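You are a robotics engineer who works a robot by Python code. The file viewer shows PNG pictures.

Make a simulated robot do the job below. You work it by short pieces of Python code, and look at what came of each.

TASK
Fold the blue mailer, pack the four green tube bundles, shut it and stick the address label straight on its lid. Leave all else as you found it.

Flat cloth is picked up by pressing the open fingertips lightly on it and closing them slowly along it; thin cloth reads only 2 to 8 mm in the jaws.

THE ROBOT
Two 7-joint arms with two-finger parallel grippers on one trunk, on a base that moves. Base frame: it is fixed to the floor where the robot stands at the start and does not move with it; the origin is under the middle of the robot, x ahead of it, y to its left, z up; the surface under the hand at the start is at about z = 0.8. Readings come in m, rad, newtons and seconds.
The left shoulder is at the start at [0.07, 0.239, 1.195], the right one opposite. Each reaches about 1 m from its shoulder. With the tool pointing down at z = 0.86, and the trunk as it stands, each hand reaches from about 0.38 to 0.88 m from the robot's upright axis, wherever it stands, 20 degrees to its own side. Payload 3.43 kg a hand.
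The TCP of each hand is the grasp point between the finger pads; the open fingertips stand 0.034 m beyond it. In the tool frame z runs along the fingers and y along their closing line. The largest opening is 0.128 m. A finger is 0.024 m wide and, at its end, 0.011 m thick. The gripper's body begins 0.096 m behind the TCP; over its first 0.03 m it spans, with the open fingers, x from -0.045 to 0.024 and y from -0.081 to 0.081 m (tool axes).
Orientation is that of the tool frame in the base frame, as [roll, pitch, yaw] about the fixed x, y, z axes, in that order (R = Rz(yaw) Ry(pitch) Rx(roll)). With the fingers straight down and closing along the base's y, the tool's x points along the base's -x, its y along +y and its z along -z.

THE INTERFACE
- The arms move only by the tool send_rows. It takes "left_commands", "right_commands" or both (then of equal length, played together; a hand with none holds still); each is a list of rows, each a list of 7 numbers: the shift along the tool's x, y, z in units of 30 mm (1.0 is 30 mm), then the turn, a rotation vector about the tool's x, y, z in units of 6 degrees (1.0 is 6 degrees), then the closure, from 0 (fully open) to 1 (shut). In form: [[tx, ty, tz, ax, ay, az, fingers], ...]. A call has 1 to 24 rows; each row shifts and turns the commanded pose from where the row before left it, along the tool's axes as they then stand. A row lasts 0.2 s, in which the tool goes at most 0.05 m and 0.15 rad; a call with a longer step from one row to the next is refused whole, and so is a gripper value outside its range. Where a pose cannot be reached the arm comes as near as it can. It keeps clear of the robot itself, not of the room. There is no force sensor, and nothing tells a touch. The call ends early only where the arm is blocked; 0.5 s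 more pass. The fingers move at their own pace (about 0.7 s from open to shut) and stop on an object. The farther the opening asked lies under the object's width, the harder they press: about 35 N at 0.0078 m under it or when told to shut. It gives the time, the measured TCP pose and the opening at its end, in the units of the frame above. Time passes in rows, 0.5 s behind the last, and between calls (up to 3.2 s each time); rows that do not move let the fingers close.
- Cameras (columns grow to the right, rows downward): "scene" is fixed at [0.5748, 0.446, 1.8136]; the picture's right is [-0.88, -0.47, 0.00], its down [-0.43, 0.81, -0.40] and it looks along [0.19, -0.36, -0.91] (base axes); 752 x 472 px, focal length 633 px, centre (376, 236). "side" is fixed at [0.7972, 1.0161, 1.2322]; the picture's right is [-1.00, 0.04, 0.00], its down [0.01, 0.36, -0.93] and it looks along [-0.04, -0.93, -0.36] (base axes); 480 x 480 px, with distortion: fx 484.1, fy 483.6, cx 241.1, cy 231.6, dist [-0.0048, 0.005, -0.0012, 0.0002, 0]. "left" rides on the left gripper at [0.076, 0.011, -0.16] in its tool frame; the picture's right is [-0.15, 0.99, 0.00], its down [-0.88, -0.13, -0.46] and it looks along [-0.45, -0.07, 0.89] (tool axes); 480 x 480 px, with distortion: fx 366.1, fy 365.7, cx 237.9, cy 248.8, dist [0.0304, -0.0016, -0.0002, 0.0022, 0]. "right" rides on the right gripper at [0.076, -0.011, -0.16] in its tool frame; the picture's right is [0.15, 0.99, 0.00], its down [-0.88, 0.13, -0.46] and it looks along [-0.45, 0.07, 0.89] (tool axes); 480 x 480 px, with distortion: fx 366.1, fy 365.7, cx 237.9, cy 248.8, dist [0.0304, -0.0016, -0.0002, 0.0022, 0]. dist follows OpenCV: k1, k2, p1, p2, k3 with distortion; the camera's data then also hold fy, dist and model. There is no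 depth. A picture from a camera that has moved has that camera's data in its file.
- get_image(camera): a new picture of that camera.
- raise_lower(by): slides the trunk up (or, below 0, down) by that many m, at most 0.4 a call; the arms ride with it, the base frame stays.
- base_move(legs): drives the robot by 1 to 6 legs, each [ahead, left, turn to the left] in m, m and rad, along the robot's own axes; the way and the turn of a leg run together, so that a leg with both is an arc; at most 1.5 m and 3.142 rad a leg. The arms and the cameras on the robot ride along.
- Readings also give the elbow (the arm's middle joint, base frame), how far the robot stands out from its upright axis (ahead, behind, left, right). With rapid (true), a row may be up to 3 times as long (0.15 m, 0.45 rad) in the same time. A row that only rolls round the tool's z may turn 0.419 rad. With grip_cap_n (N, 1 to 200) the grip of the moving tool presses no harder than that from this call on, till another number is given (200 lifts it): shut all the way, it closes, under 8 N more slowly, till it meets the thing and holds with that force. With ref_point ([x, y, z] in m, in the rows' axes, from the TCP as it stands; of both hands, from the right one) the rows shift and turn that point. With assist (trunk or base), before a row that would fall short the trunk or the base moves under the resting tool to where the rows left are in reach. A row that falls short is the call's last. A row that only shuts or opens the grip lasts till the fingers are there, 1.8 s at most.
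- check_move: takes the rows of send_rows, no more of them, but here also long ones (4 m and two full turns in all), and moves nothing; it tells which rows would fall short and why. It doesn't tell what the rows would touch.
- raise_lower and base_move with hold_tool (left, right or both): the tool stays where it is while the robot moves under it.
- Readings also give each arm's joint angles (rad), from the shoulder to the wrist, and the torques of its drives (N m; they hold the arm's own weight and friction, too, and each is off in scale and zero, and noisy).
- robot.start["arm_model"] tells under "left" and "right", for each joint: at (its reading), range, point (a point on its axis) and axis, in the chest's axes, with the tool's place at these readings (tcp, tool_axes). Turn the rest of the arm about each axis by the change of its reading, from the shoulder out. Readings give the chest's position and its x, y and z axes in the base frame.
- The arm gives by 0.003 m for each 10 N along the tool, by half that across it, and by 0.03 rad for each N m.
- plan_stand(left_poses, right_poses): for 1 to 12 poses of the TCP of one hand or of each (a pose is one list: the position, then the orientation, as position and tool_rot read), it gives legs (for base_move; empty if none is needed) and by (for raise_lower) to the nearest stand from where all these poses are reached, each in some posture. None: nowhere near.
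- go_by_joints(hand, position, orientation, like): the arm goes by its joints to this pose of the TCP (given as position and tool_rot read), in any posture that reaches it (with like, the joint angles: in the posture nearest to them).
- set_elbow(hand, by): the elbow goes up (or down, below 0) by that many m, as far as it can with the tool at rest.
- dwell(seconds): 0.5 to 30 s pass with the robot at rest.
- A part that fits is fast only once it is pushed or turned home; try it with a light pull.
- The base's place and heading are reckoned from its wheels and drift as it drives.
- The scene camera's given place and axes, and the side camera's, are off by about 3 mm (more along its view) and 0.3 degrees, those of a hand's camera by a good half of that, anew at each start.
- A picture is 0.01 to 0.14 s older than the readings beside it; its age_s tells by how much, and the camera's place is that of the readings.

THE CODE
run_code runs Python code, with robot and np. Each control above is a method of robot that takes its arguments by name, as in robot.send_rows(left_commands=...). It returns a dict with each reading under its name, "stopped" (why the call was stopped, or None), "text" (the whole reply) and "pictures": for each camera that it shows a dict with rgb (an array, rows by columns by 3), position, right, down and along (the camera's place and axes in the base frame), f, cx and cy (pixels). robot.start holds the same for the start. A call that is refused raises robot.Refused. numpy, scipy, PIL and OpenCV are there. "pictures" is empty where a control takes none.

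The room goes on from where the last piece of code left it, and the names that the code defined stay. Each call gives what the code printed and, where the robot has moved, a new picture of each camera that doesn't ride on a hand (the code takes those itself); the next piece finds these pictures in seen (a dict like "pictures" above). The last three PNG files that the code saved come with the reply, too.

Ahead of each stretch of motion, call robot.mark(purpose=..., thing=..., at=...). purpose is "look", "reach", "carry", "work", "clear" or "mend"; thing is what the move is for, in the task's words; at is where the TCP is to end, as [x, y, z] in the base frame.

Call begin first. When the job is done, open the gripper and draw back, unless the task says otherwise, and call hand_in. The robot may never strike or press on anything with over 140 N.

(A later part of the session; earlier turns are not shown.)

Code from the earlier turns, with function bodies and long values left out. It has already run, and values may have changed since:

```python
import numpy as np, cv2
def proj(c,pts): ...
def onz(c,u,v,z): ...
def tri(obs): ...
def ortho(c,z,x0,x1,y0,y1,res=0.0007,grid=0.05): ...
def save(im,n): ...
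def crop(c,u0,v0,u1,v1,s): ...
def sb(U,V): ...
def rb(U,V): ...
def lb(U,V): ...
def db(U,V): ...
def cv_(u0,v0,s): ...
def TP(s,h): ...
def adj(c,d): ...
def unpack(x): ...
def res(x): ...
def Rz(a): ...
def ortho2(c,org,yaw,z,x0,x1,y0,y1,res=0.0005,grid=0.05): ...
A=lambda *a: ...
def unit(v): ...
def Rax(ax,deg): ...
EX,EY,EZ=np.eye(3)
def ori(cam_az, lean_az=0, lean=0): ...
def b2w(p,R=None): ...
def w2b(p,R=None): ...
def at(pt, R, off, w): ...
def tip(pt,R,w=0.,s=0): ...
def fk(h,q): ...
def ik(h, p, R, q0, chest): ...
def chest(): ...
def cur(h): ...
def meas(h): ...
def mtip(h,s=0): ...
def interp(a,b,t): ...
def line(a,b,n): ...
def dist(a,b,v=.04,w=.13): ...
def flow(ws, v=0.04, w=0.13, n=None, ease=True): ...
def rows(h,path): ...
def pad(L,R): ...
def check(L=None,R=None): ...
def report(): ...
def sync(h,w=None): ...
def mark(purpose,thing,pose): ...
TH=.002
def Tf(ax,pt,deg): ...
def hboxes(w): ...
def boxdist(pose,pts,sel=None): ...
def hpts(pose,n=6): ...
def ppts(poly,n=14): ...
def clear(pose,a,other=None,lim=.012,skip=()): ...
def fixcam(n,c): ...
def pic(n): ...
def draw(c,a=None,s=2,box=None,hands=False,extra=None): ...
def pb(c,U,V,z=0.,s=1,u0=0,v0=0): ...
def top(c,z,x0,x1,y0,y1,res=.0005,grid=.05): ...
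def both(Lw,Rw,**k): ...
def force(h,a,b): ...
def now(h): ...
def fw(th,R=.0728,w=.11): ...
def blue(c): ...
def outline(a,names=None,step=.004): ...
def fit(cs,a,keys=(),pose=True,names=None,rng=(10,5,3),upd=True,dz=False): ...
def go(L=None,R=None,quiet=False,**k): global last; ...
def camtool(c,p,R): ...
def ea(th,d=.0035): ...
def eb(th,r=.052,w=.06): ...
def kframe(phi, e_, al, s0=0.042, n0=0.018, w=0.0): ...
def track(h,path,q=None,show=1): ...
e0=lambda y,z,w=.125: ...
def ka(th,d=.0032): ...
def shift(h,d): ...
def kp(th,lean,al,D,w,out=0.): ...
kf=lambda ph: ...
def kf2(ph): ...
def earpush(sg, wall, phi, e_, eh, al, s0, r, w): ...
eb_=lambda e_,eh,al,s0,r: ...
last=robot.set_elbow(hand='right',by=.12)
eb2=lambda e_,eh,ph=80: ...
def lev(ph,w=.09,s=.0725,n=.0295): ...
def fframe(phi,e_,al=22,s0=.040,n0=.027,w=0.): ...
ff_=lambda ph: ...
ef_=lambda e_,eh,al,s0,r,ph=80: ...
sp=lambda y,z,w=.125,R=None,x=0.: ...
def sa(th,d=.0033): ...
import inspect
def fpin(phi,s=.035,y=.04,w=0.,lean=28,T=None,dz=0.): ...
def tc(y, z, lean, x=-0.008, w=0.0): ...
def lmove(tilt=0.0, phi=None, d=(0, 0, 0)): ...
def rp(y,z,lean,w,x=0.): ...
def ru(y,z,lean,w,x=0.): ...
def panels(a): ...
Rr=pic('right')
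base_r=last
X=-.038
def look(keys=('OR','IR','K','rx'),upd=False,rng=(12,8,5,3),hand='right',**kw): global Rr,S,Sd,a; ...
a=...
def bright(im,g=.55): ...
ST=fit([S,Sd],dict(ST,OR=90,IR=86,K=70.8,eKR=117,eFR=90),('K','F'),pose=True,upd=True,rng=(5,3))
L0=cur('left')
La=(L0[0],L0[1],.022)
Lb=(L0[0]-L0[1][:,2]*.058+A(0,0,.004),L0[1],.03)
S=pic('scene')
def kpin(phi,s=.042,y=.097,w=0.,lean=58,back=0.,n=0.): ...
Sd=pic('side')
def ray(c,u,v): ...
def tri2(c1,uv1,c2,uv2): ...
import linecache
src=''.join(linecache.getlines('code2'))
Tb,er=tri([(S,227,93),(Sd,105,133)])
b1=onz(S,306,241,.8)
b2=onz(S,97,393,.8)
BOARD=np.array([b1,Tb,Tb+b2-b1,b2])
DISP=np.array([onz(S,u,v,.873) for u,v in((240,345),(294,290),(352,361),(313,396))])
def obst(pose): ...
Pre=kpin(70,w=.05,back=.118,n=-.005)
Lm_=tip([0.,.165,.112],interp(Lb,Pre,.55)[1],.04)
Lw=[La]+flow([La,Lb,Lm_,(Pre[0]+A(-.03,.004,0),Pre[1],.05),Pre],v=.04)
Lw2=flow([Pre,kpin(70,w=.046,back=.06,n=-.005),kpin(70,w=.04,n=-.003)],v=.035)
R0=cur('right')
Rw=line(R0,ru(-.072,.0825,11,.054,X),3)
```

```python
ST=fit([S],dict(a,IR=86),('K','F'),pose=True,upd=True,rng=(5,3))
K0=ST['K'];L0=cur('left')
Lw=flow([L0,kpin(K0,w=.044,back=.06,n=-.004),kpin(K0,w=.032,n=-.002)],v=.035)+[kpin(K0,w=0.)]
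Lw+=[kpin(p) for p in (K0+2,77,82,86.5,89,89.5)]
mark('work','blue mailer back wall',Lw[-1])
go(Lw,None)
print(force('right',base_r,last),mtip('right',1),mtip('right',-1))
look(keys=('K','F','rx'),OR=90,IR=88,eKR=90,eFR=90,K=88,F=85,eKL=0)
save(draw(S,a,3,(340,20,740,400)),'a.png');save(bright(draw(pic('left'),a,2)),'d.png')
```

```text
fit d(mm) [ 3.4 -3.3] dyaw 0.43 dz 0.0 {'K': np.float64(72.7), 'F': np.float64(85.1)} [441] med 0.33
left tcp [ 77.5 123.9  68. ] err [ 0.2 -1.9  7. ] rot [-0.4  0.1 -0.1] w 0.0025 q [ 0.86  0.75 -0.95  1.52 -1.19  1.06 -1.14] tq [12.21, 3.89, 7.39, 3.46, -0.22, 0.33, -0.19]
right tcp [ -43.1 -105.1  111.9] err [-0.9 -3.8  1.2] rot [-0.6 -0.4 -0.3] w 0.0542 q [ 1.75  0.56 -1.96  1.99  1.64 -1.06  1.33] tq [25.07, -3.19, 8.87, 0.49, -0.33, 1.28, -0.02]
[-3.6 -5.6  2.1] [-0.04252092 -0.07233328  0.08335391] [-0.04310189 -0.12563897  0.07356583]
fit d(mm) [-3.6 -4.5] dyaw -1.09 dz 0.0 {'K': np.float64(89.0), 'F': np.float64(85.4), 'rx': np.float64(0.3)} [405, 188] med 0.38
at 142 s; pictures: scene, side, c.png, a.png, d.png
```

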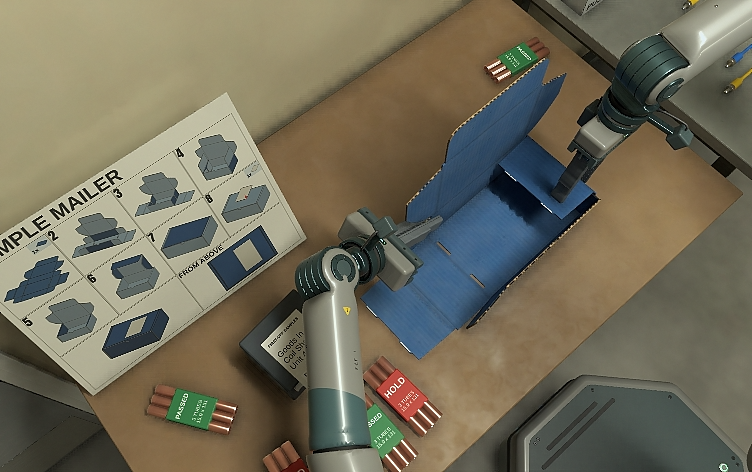

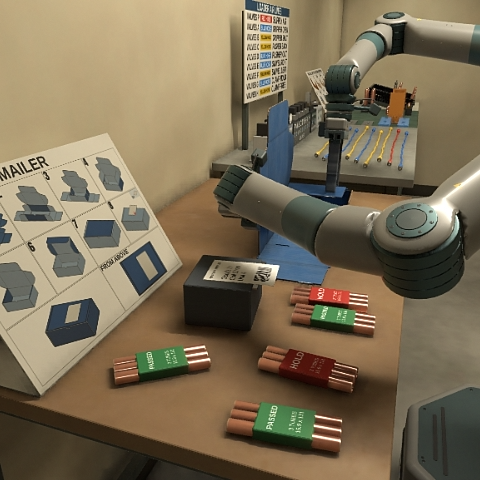

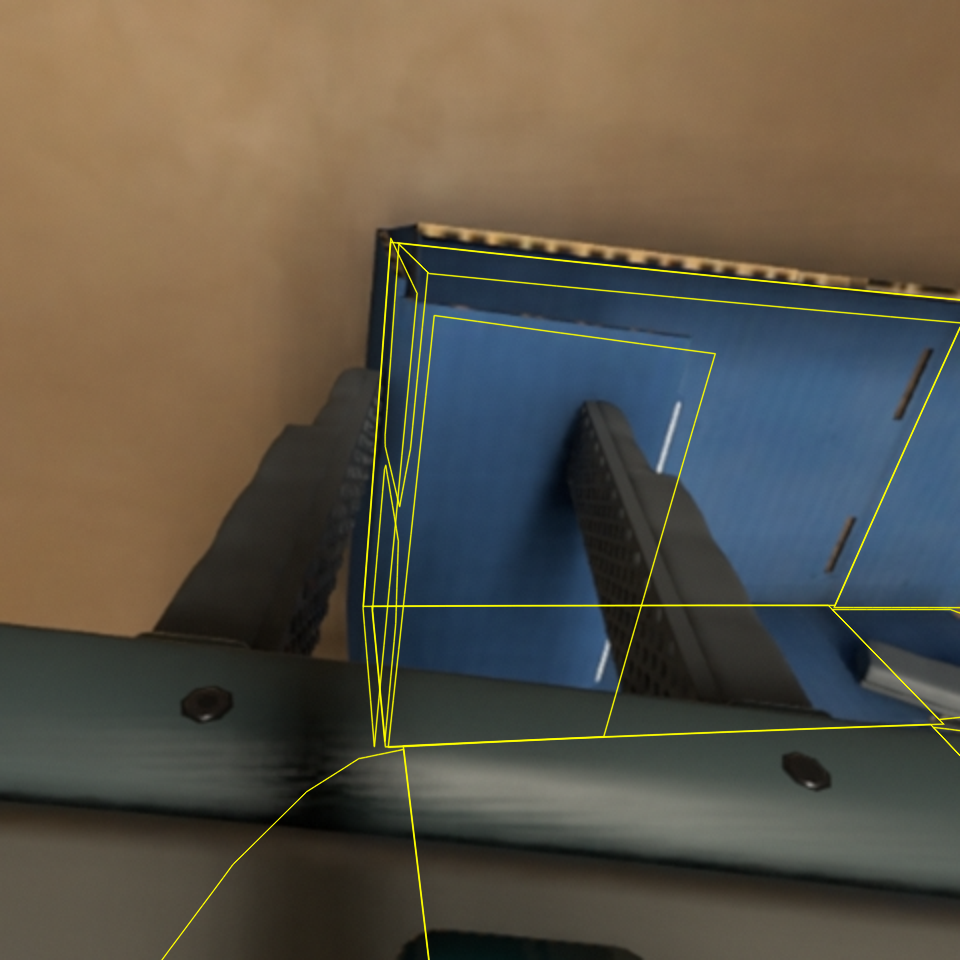

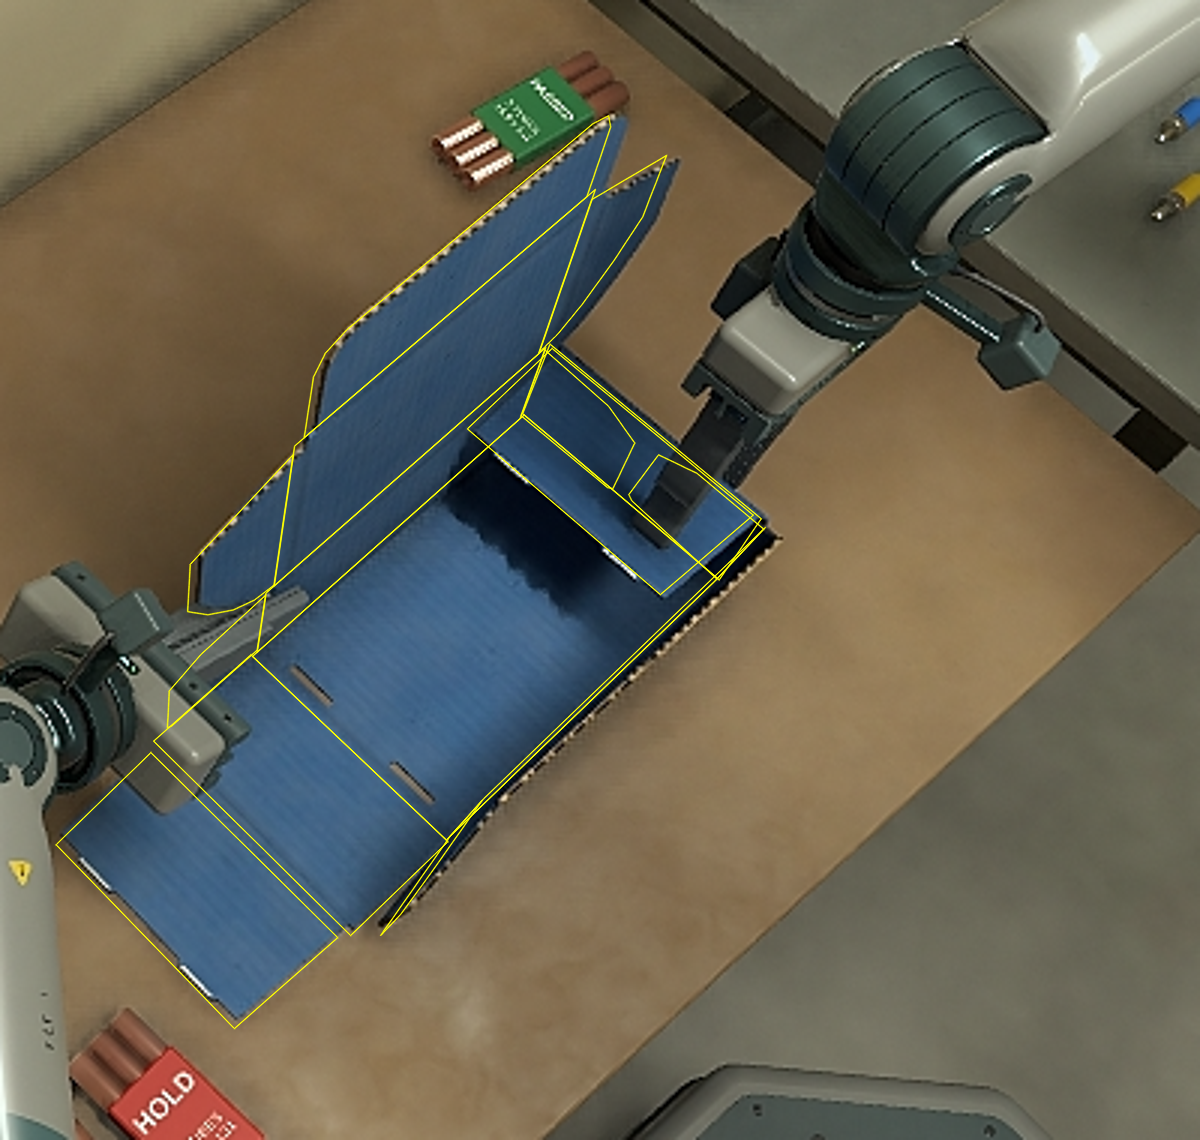

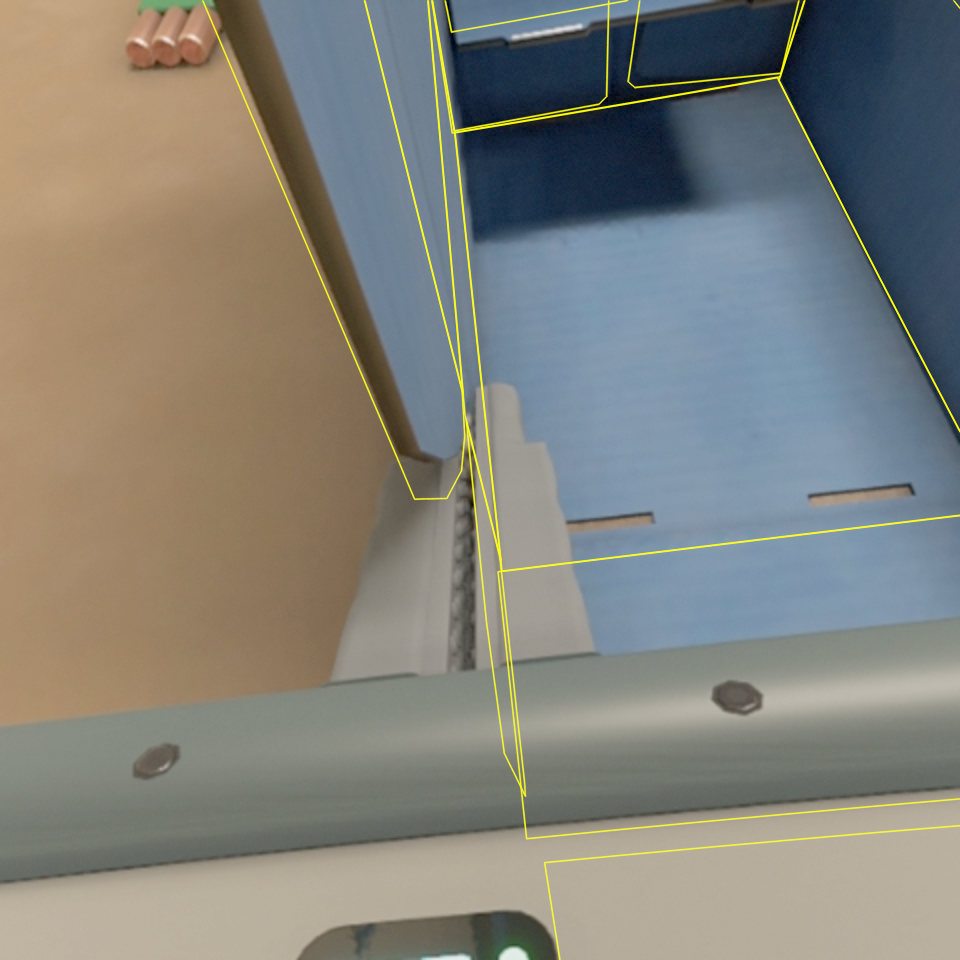

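```python
for F_ in (76,80):
    a=fit([S],dict(ST,F=F_,K=89,rx=0,eFL=-5),('F','K','IR','OR','eFL'),pose=True,upd=False,rng=(8,5,3))
ST=fit([S],a,('F','K','IR','OR','eFL'),pose=True,upd=True,rng=(8,5,3))
a=fit([Rr],ST,('F',),pose=False,rng=(8,5,3))
save(draw(S,ST,5,(440,90,640,340)),'a.png');save(bright(draw(Rr,ST,3,(150,80,400,370))),'b.png');save(bright(draw(pic('left'),ST,5,(210,0,440,90))),'c.png')
print(mtip('right',1),mtip('right',-1),cur('right')[0]-meas('right')[0])
```

```text
fit d(mm) [-3.2 -4.3] dyaw -0.92 dz -0.0 {'F': np.float64(83.3), 'K': np.float64(89.0), 'IR': np.float64(63.3), 'OR': np.float64(90.4), 'eFL': np.float64(-0.6)} [401] med 0.31
fit d(mm) [-3.1 -4.3] dyaw -0.92 dz 0.0 {'F': np.float64(83.3), 'K': np.float64(89.0), 'IR': np.float64(63.3), 'OR': np.float64(90.4), 'eFL': np.float64(-0.6)} [400] med 0.31
fit d(mm) [-3.1 -4.3] dyaw -0.92 dz 0.0 {'F': np.float64(83.3), 'K': np.float64(89.0), 'IR': np.float64(63.3), 'OR': np.float64(90.4), 'eFL': np.float64(-0.6)} [400] med 0.31
fit d(mm) [0. 0.] dyaw 0.0 dz 0.0 {'F': np.float64(82.8)} [87] med 1.63
[-0.03829226 -0.06861239  0.08335391] [-0.03801492 -0.12192052  0.07356583] [ 0.00085635  0.00376881 -0.00117652]
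at 142 s; pictures: a.png, b.png, c.png
```

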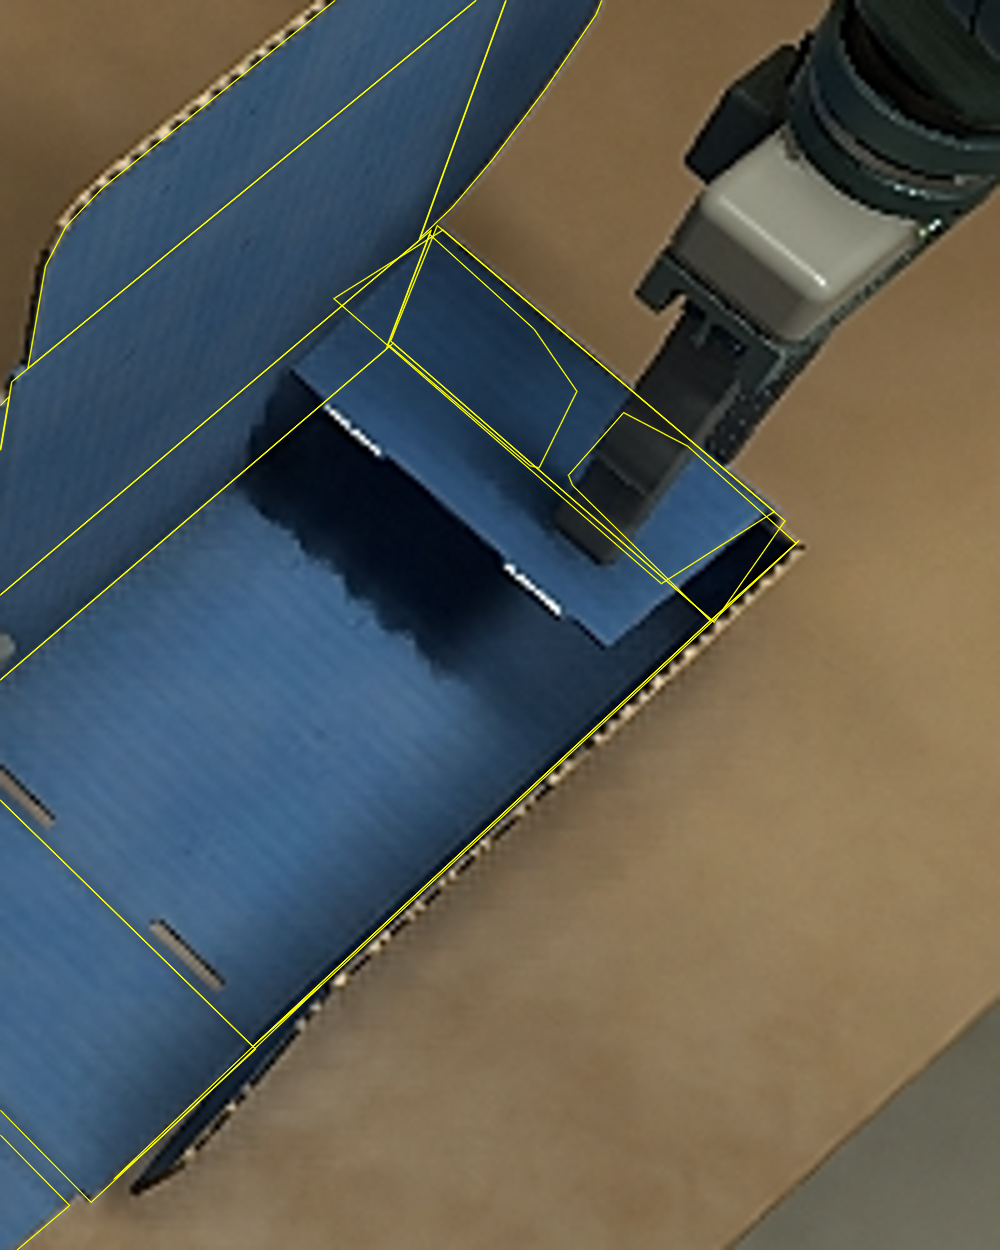

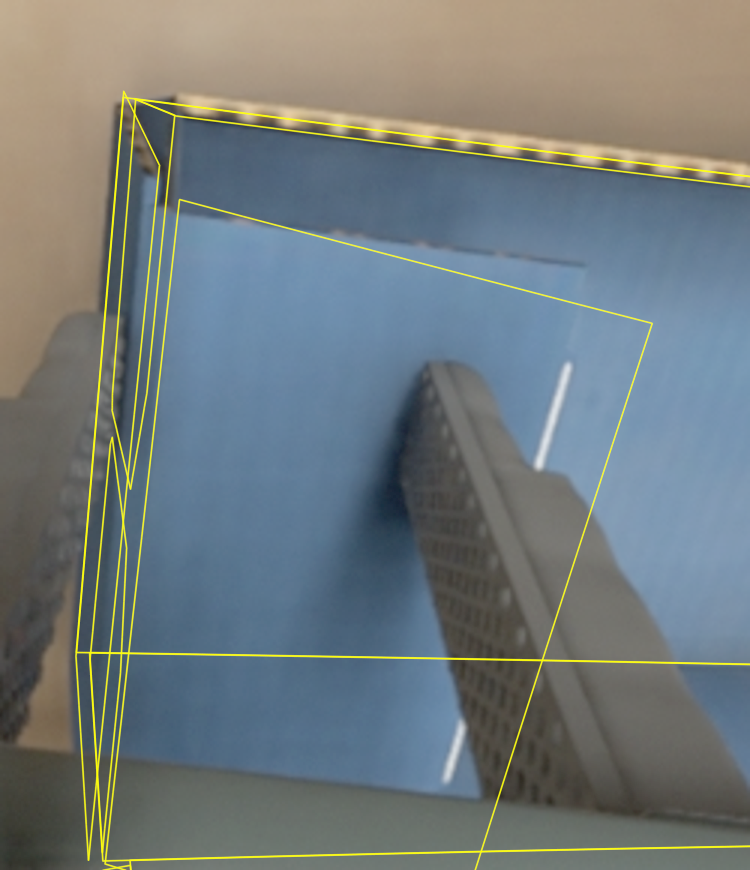

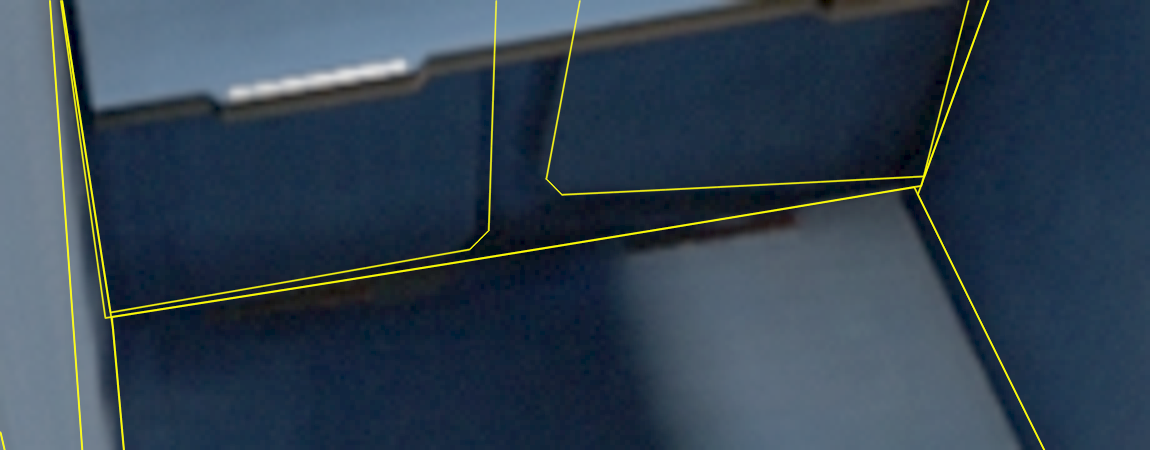

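```python
ST.update(IR=88,OR=90,F=82,eFL=-5)
R0=cur('right');print(R0[0]+R0[1]@A(0,-R0[2]/2,.034),R0[0]+R0[1]@A(0,R0[2]/2,.034))
Rw=flow([R0,rp(-.1205,.064,4,.051,X),rp(-.120,.044,0,.042,X),rp(-.1195,.032,0,.029,X)],n=8)
print(clear(Rw[-1],ST,cur('left'),skip=('OR','IR','eFR','eKR')))
b_=last
mark('work','blue mailer right inner wall',Rw[-1])
go(None,Rw)
print(force('right',base_r,last),mtip('right',1),mtip('right',-1))
look(keys=('K','F','rx'),OR=90,IR=152,K=89,F=84,rng=(5,3))
save(draw(S,a,6,(480,110,640,260)),'a.png');save(bright(draw(pic('left'),a,4,(190,0,440,130))),'d.png')
```

```text
[-0.03733603 -0.11765448  0.07219631] [-0.0377895  -0.06464855  0.0825    ]
{'hand': ('body', 173), 'zmin': np.float64(32.0)}
left tcp [ 77.9 129.9  68. ] err [-0.4 -1.6  7. ] rot [-0.3 -0.4 -0.1] w 0.0025 q [ 0.86  0.75 -0.95  1.52 -1.19  1.06 -1.14] tq [12.43, 4.2, 7.01, 3.76, 0.2, 0.58, 0.11]
right tcp [ -37.6 -105.1   84.4] err [ 0.4 -0.1 18.4] rot [ 0.3 -0.6 -0. ] w 0.0315 q [ 1.76  0.45 -2.03  1.94  1.59 -1.15  1.41] tq [7.19, -3.67, -2.19, -0.12, -0.62, 0.79, 0.01]
[-4.9 -4.  38. ] [-0.03727709 -0.08912604  0.05049031] [-0.03727793 -0.12062555  0.05031415]
fit d(mm) [-0.2 -0.9] dyaw -0.28 dz 0.0 {'K': np.float64(89.9), 'F': np.float64(86.0), 'rx': np.float64(0.7)} [397, 205] med 0.4
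at 145 s; pictures: scene, side, c.png, a.png, d.png
```

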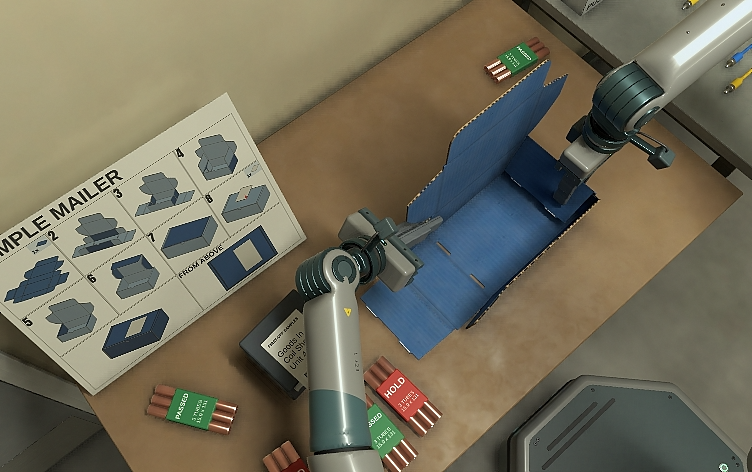

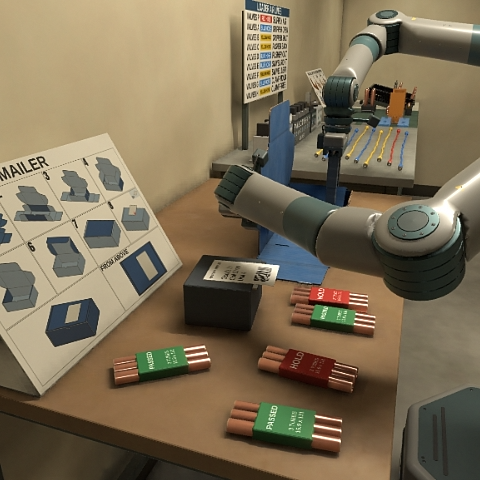

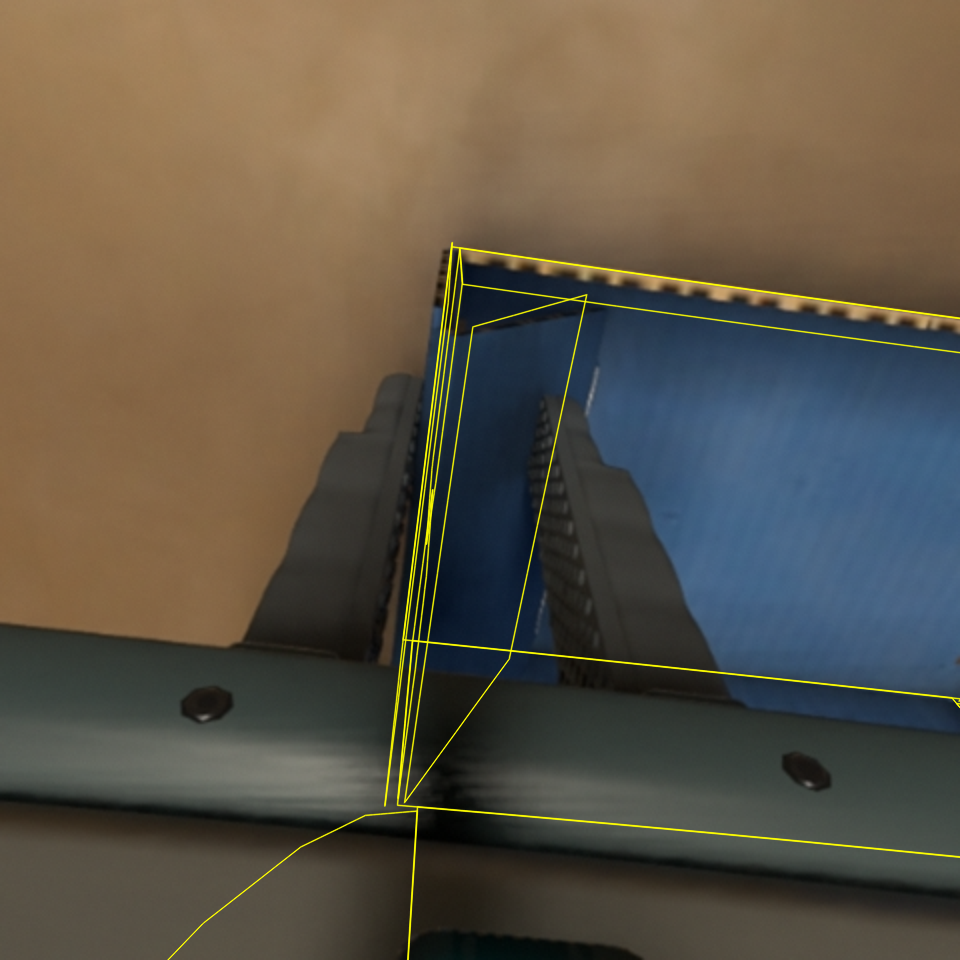

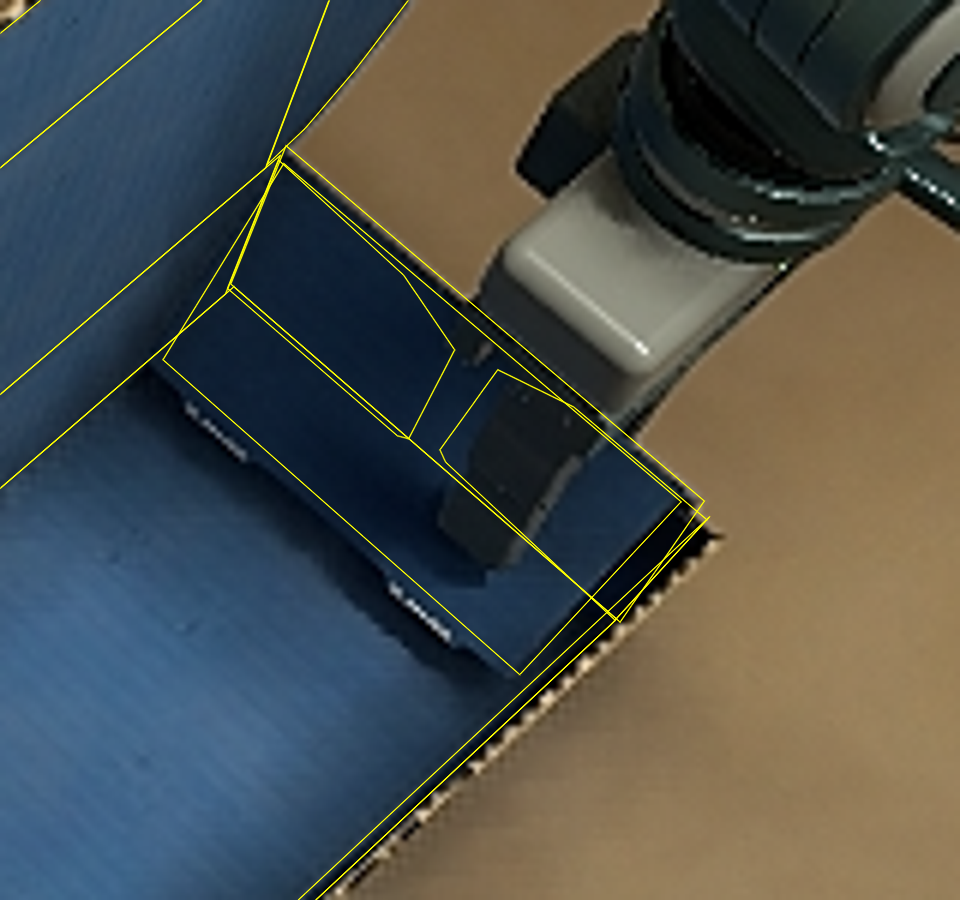

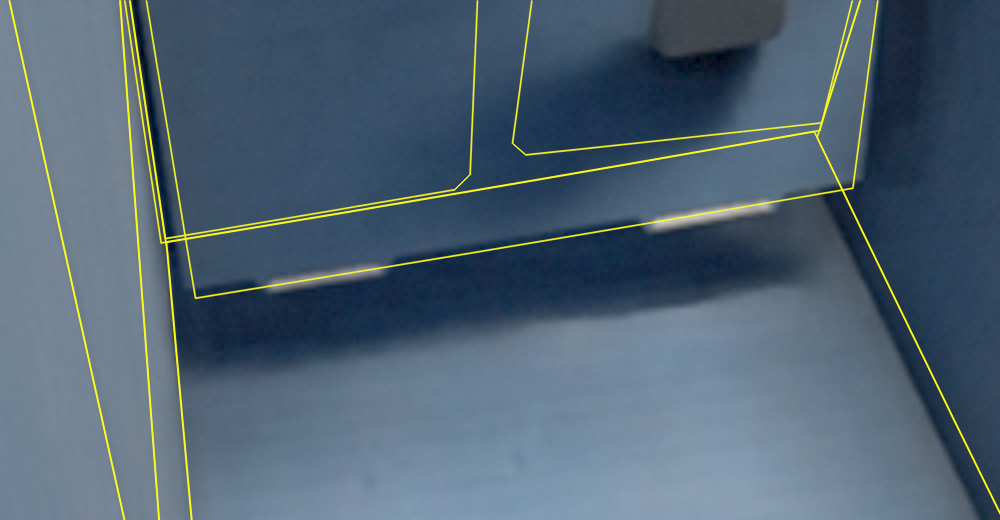

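```python
RV=ori(180,-90,0)
def rq(wa,wc,z,x=None,y=-.1197): return (A(X if x is None else x,y+wa/2,z+.034),RV,wc)
Rw=[rq(.027,.024,.033),rq(.022,.018,.034),rq(.017,.012,.034),rq(.012,.006,.033),rq(.009,0.,.032),rq(.0085,0.,.031)]
mark('work','blue mailer right inner wall',Rw[-1])
go(None,Rw)
print(force('right',base_r,last),mtip('right',1),mtip('right',-1));print(last['text'][:600])
look(keys=('K','F','rx'),OR=90,IR=178,K=89,F=84,rng=(5,3))
save(draw(S,a,6,(480,110,640,260)),'a.png');save(bright(draw(pic('left'),a,4,(190,0,440,130))),'d.png')
```

```text
left tcp [ 77.8 129.3  68.8] err [-0.4 -2.1  7.8] rot [-0.3 -0.4 -0.2] w 0.0025 q [ 0.86  0.75 -0.95  1.52 -1.19  1.06 -1.13] tq [12.08, 4.43, 7.57, 2.16, -0.01, 0.46, 0.12]
right tcp [ -37.3 -112.3   75.9] err [ 0.7  3.2 10.9] rot [ 0.7 -0.4  0.1] w 0.0187 q [ 1.75  0.47 -2.04  1.95  1.57 -1.14  1.4 ] tq [15.44, 1.08, -2.25, -0.92, -0.83, -2.31, 0.05]
[-3.4  7.7 21.4] [-0.03711018 -0.10249478  0.04202126] [-0.03707268 -0.12119326  0.04178579]
t: 146.6
left_position: [0.7059, 0.0168, 0.8688]
left_tool_rot: [3.139, -1.017, -1.891]
left_grip_width: 0.0025
left_joint angles: [0.86, 0.747, -0.949, 1.522, -1.194, 1.061, -1.133]
left_joint torques: [12.08, 4.43, 7.57, 2.16, -0.01, 0.46, 0.12]
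left_elbow: [0.5576, 0.4723, 0.9888]
right_position: [0.5176, -0.1734, 0.8759]
right_tool_rot: [3.129, 0.007, 2.808]
right_grip_width: 0.0187
right_joint angles: [1.749, 0.468, -2.04, 1.951, 1.571, -1.136, 1.401]
right_joint torques: [15.44, 1.08, -2.25, -0.92, -0.83, -2.31, 0.05]
right_elbow: [0.3328, -0.429, 1.2472]
right joints allow a turn about 
fit d(mm) [ 1.2 -0.3] dyaw -0.05 dz -0.0 {'K': np.float64(90.2), 'F': np.float64(85.7), 'rx': np.float64(0.5)} [384, 206] med 0.35
at 148 s; pictures: scene, side, c.png, a.png, d.png
```

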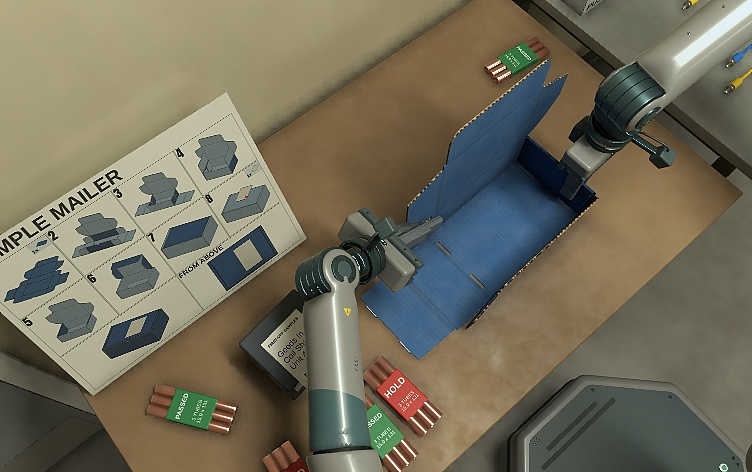

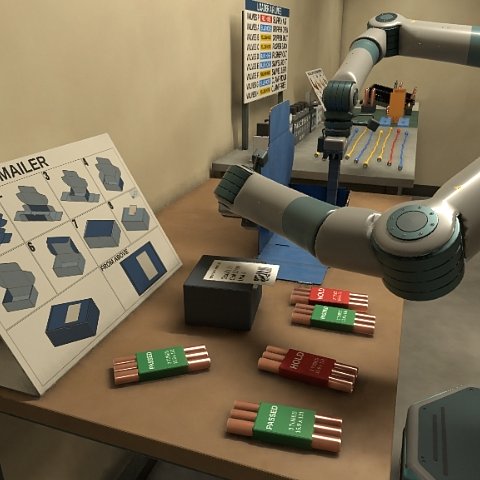

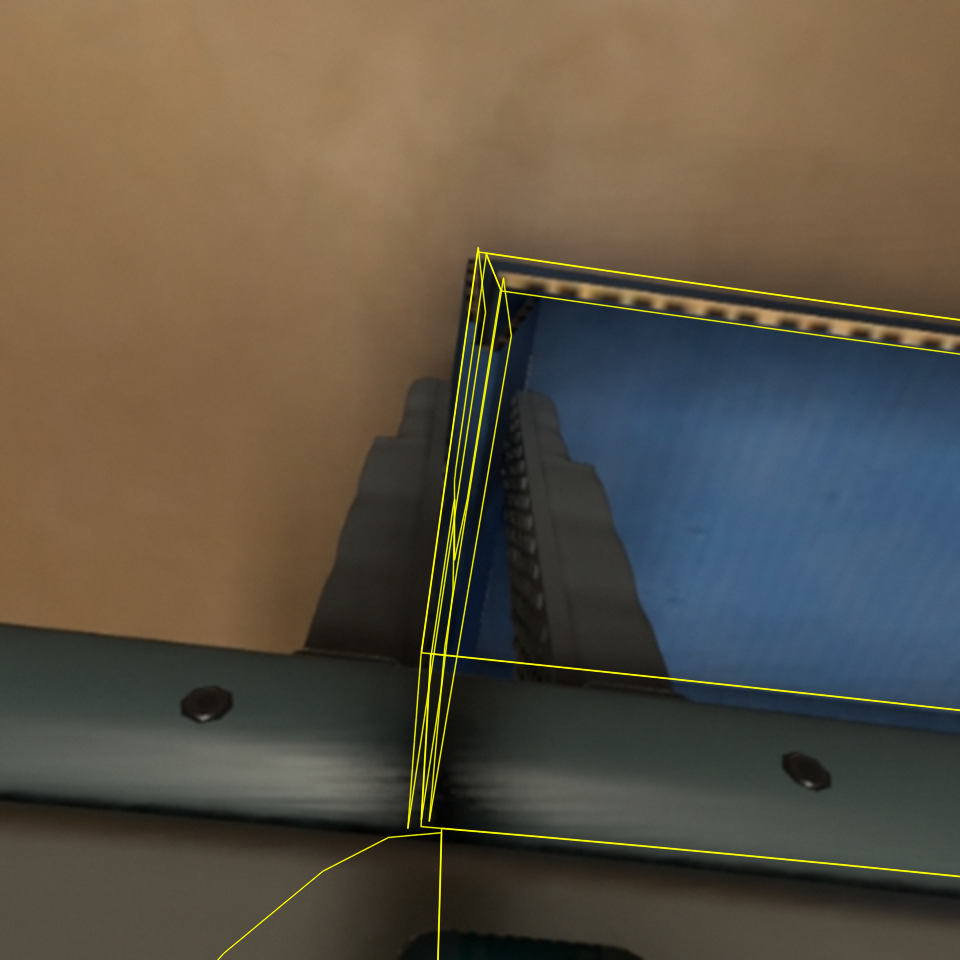

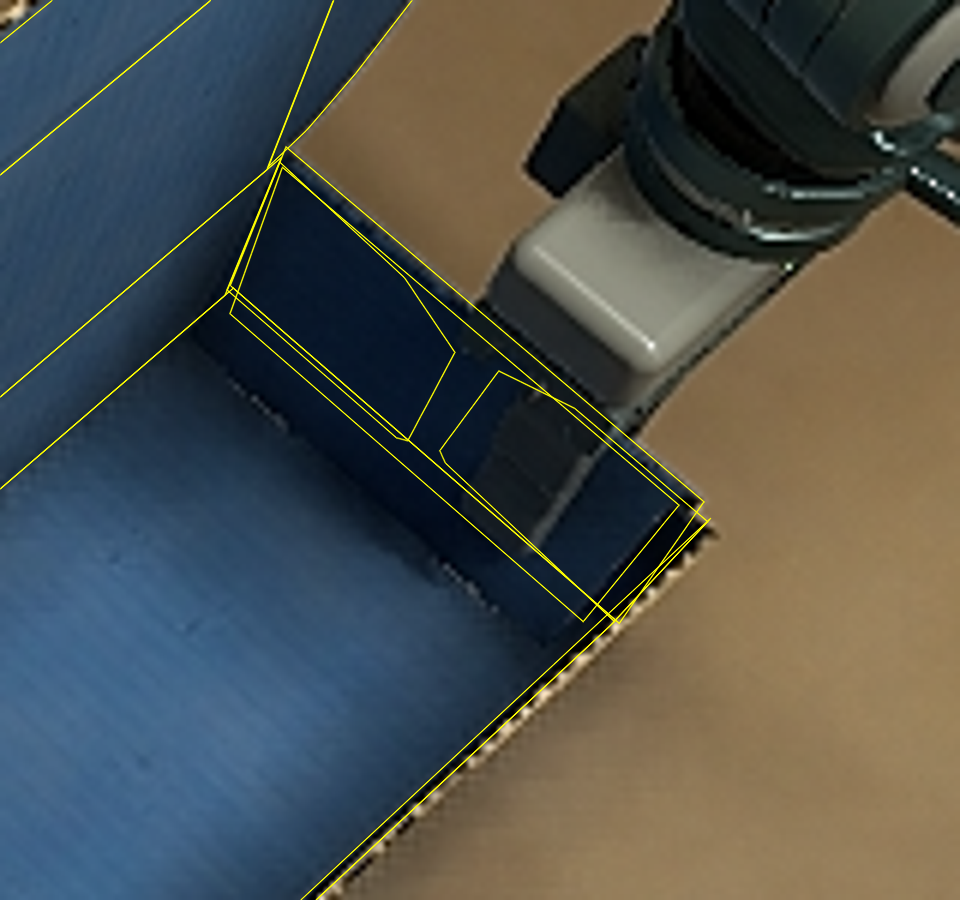

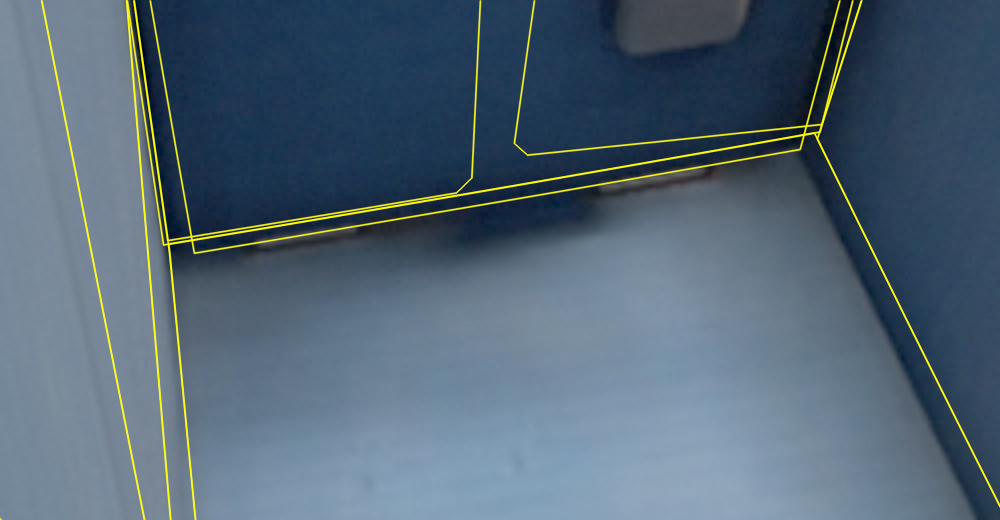

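```python
Lr=pic('left')
save(bright(crop(Lr,235,30,400,80,9),.5),'a.png');save(bright(crop(S,505,160,585,225,16),.5),'b.png');save(bright(crop(Rr,215,115,300,215,12),.5),'c.png')
def U(u,v,s,u0,v0): return u0+u/s-.5,v0+v/s-.5
for s_,l_ in(((268,413),(306,240)),((467,585),(657,182))):
    p,e=tri([(S,*U(*s_,6,480,110)),(Lr,*U(*l_,4,190,0))]);print(w2b(p).round(4),e)
```

```text
[ 0.0415 -0.0895  0.0144] [array([-0.9, -2.2]), array([4.3, 1.7])]
[-0.0371 -0.0929  0.0113] [array([-0.4, -2.3]), array([3.8, 2.4])]
at 148 s; pictures: a.png, b.png, c.png
```

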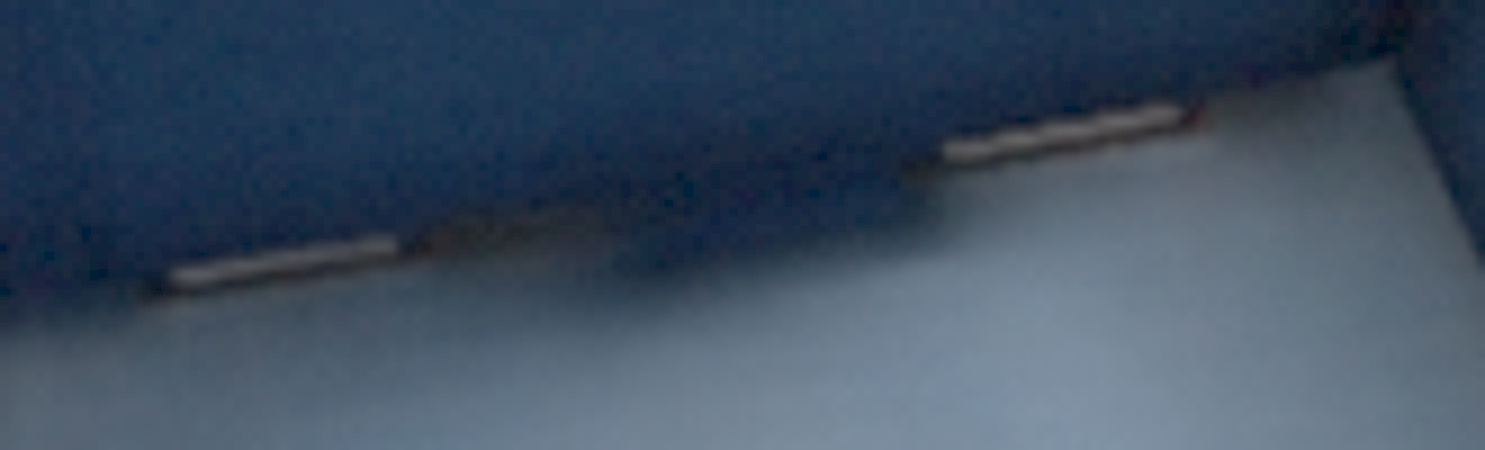

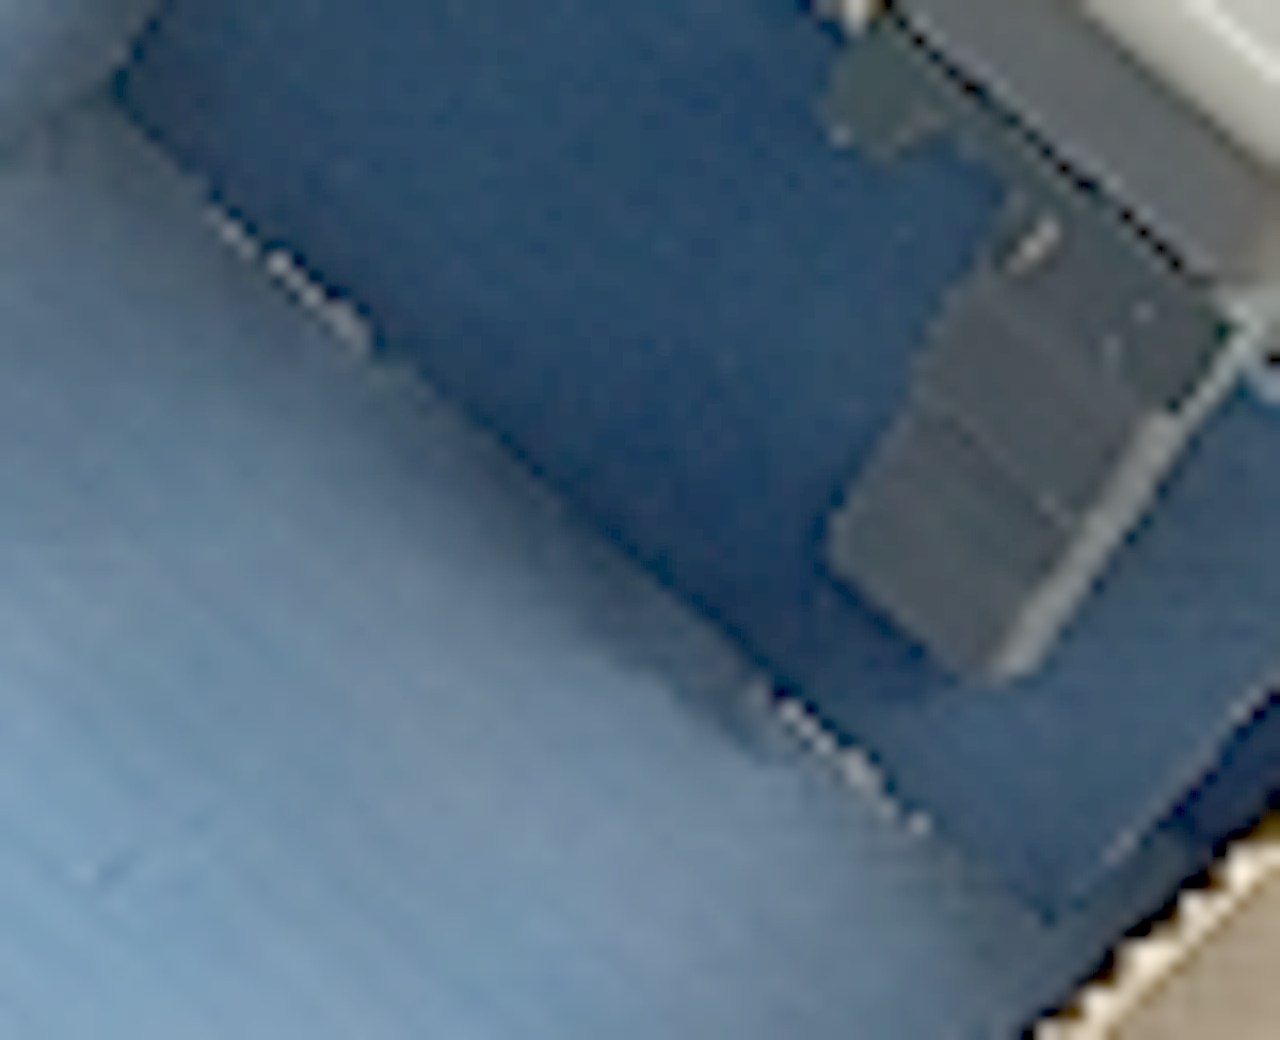

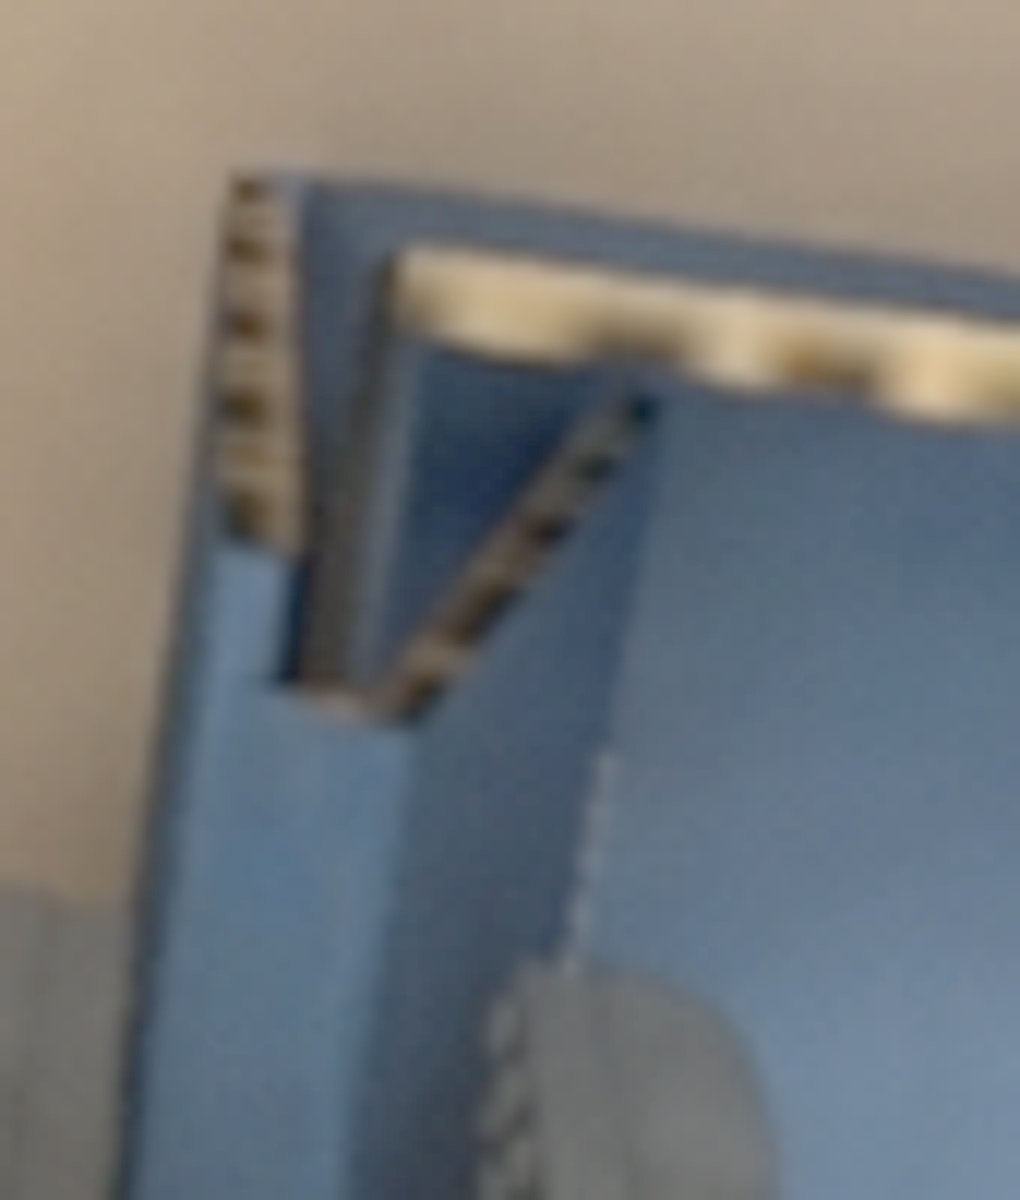

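```python
Rw=[rq(.024,.021,.034),rq(.026,.023,.026),rq(.027,.025,.017),rq(.028,.026,.008),rq(.029,.027,.002)]
mark('work','blue mailer right inner wall',Rw[-1])
go(None,Rw)
print(force('right',base_r,last),mtip('right',1),mtip('right',-1))
look(keys=('K','F','rx'),OR=90,IR=164,K=89,F=84,rng=(5,3))
save(draw(S,a,6,(480,110,640,260)),'a.png');save(bright(draw(pic('left'),None,4,(190,0,440,130))),'d.png')
```

```text
left tcp [ 78.5 129.2  67.9] err [ 0.3 -2.2  6.9] rot [-0.4 -0.2 -0.2] w 0.0025 q [ 0.86  0.75 -0.95  1.52 -1.19  1.06 -1.14] tq [12.85, 4.09, 7.34, 2.51, -0.2, 0.41, -0.01]
right tcp [ -37.9 -107.7   35.9] err [ 0.1 -2.5 -0.1] rot [-0.3 -0.2  0.1] w 0.0279 q [ 1.69  0.43 -2.07  1.92  1.51 -1.11  1.43] tq [23.53, -1.95, 8.02, 0.24, -0.34, 1.12, -0.05]
[-3.2 -4.4  3.7] [-0.03779023 -0.0939004   0.00183644] [-0.03773713 -0.12180006  0.00196458]
fit d(mm) [ 2.8 -1.7] dyaw 0.26 dz 0.0 {'K': np.float64(90.3), 'F': np.float64(85.6), 'rx': np.float64(0.6)} [383, 206] med 0.45
at 150 s; pictures: scene, side, c.png, a.png, d.png
```

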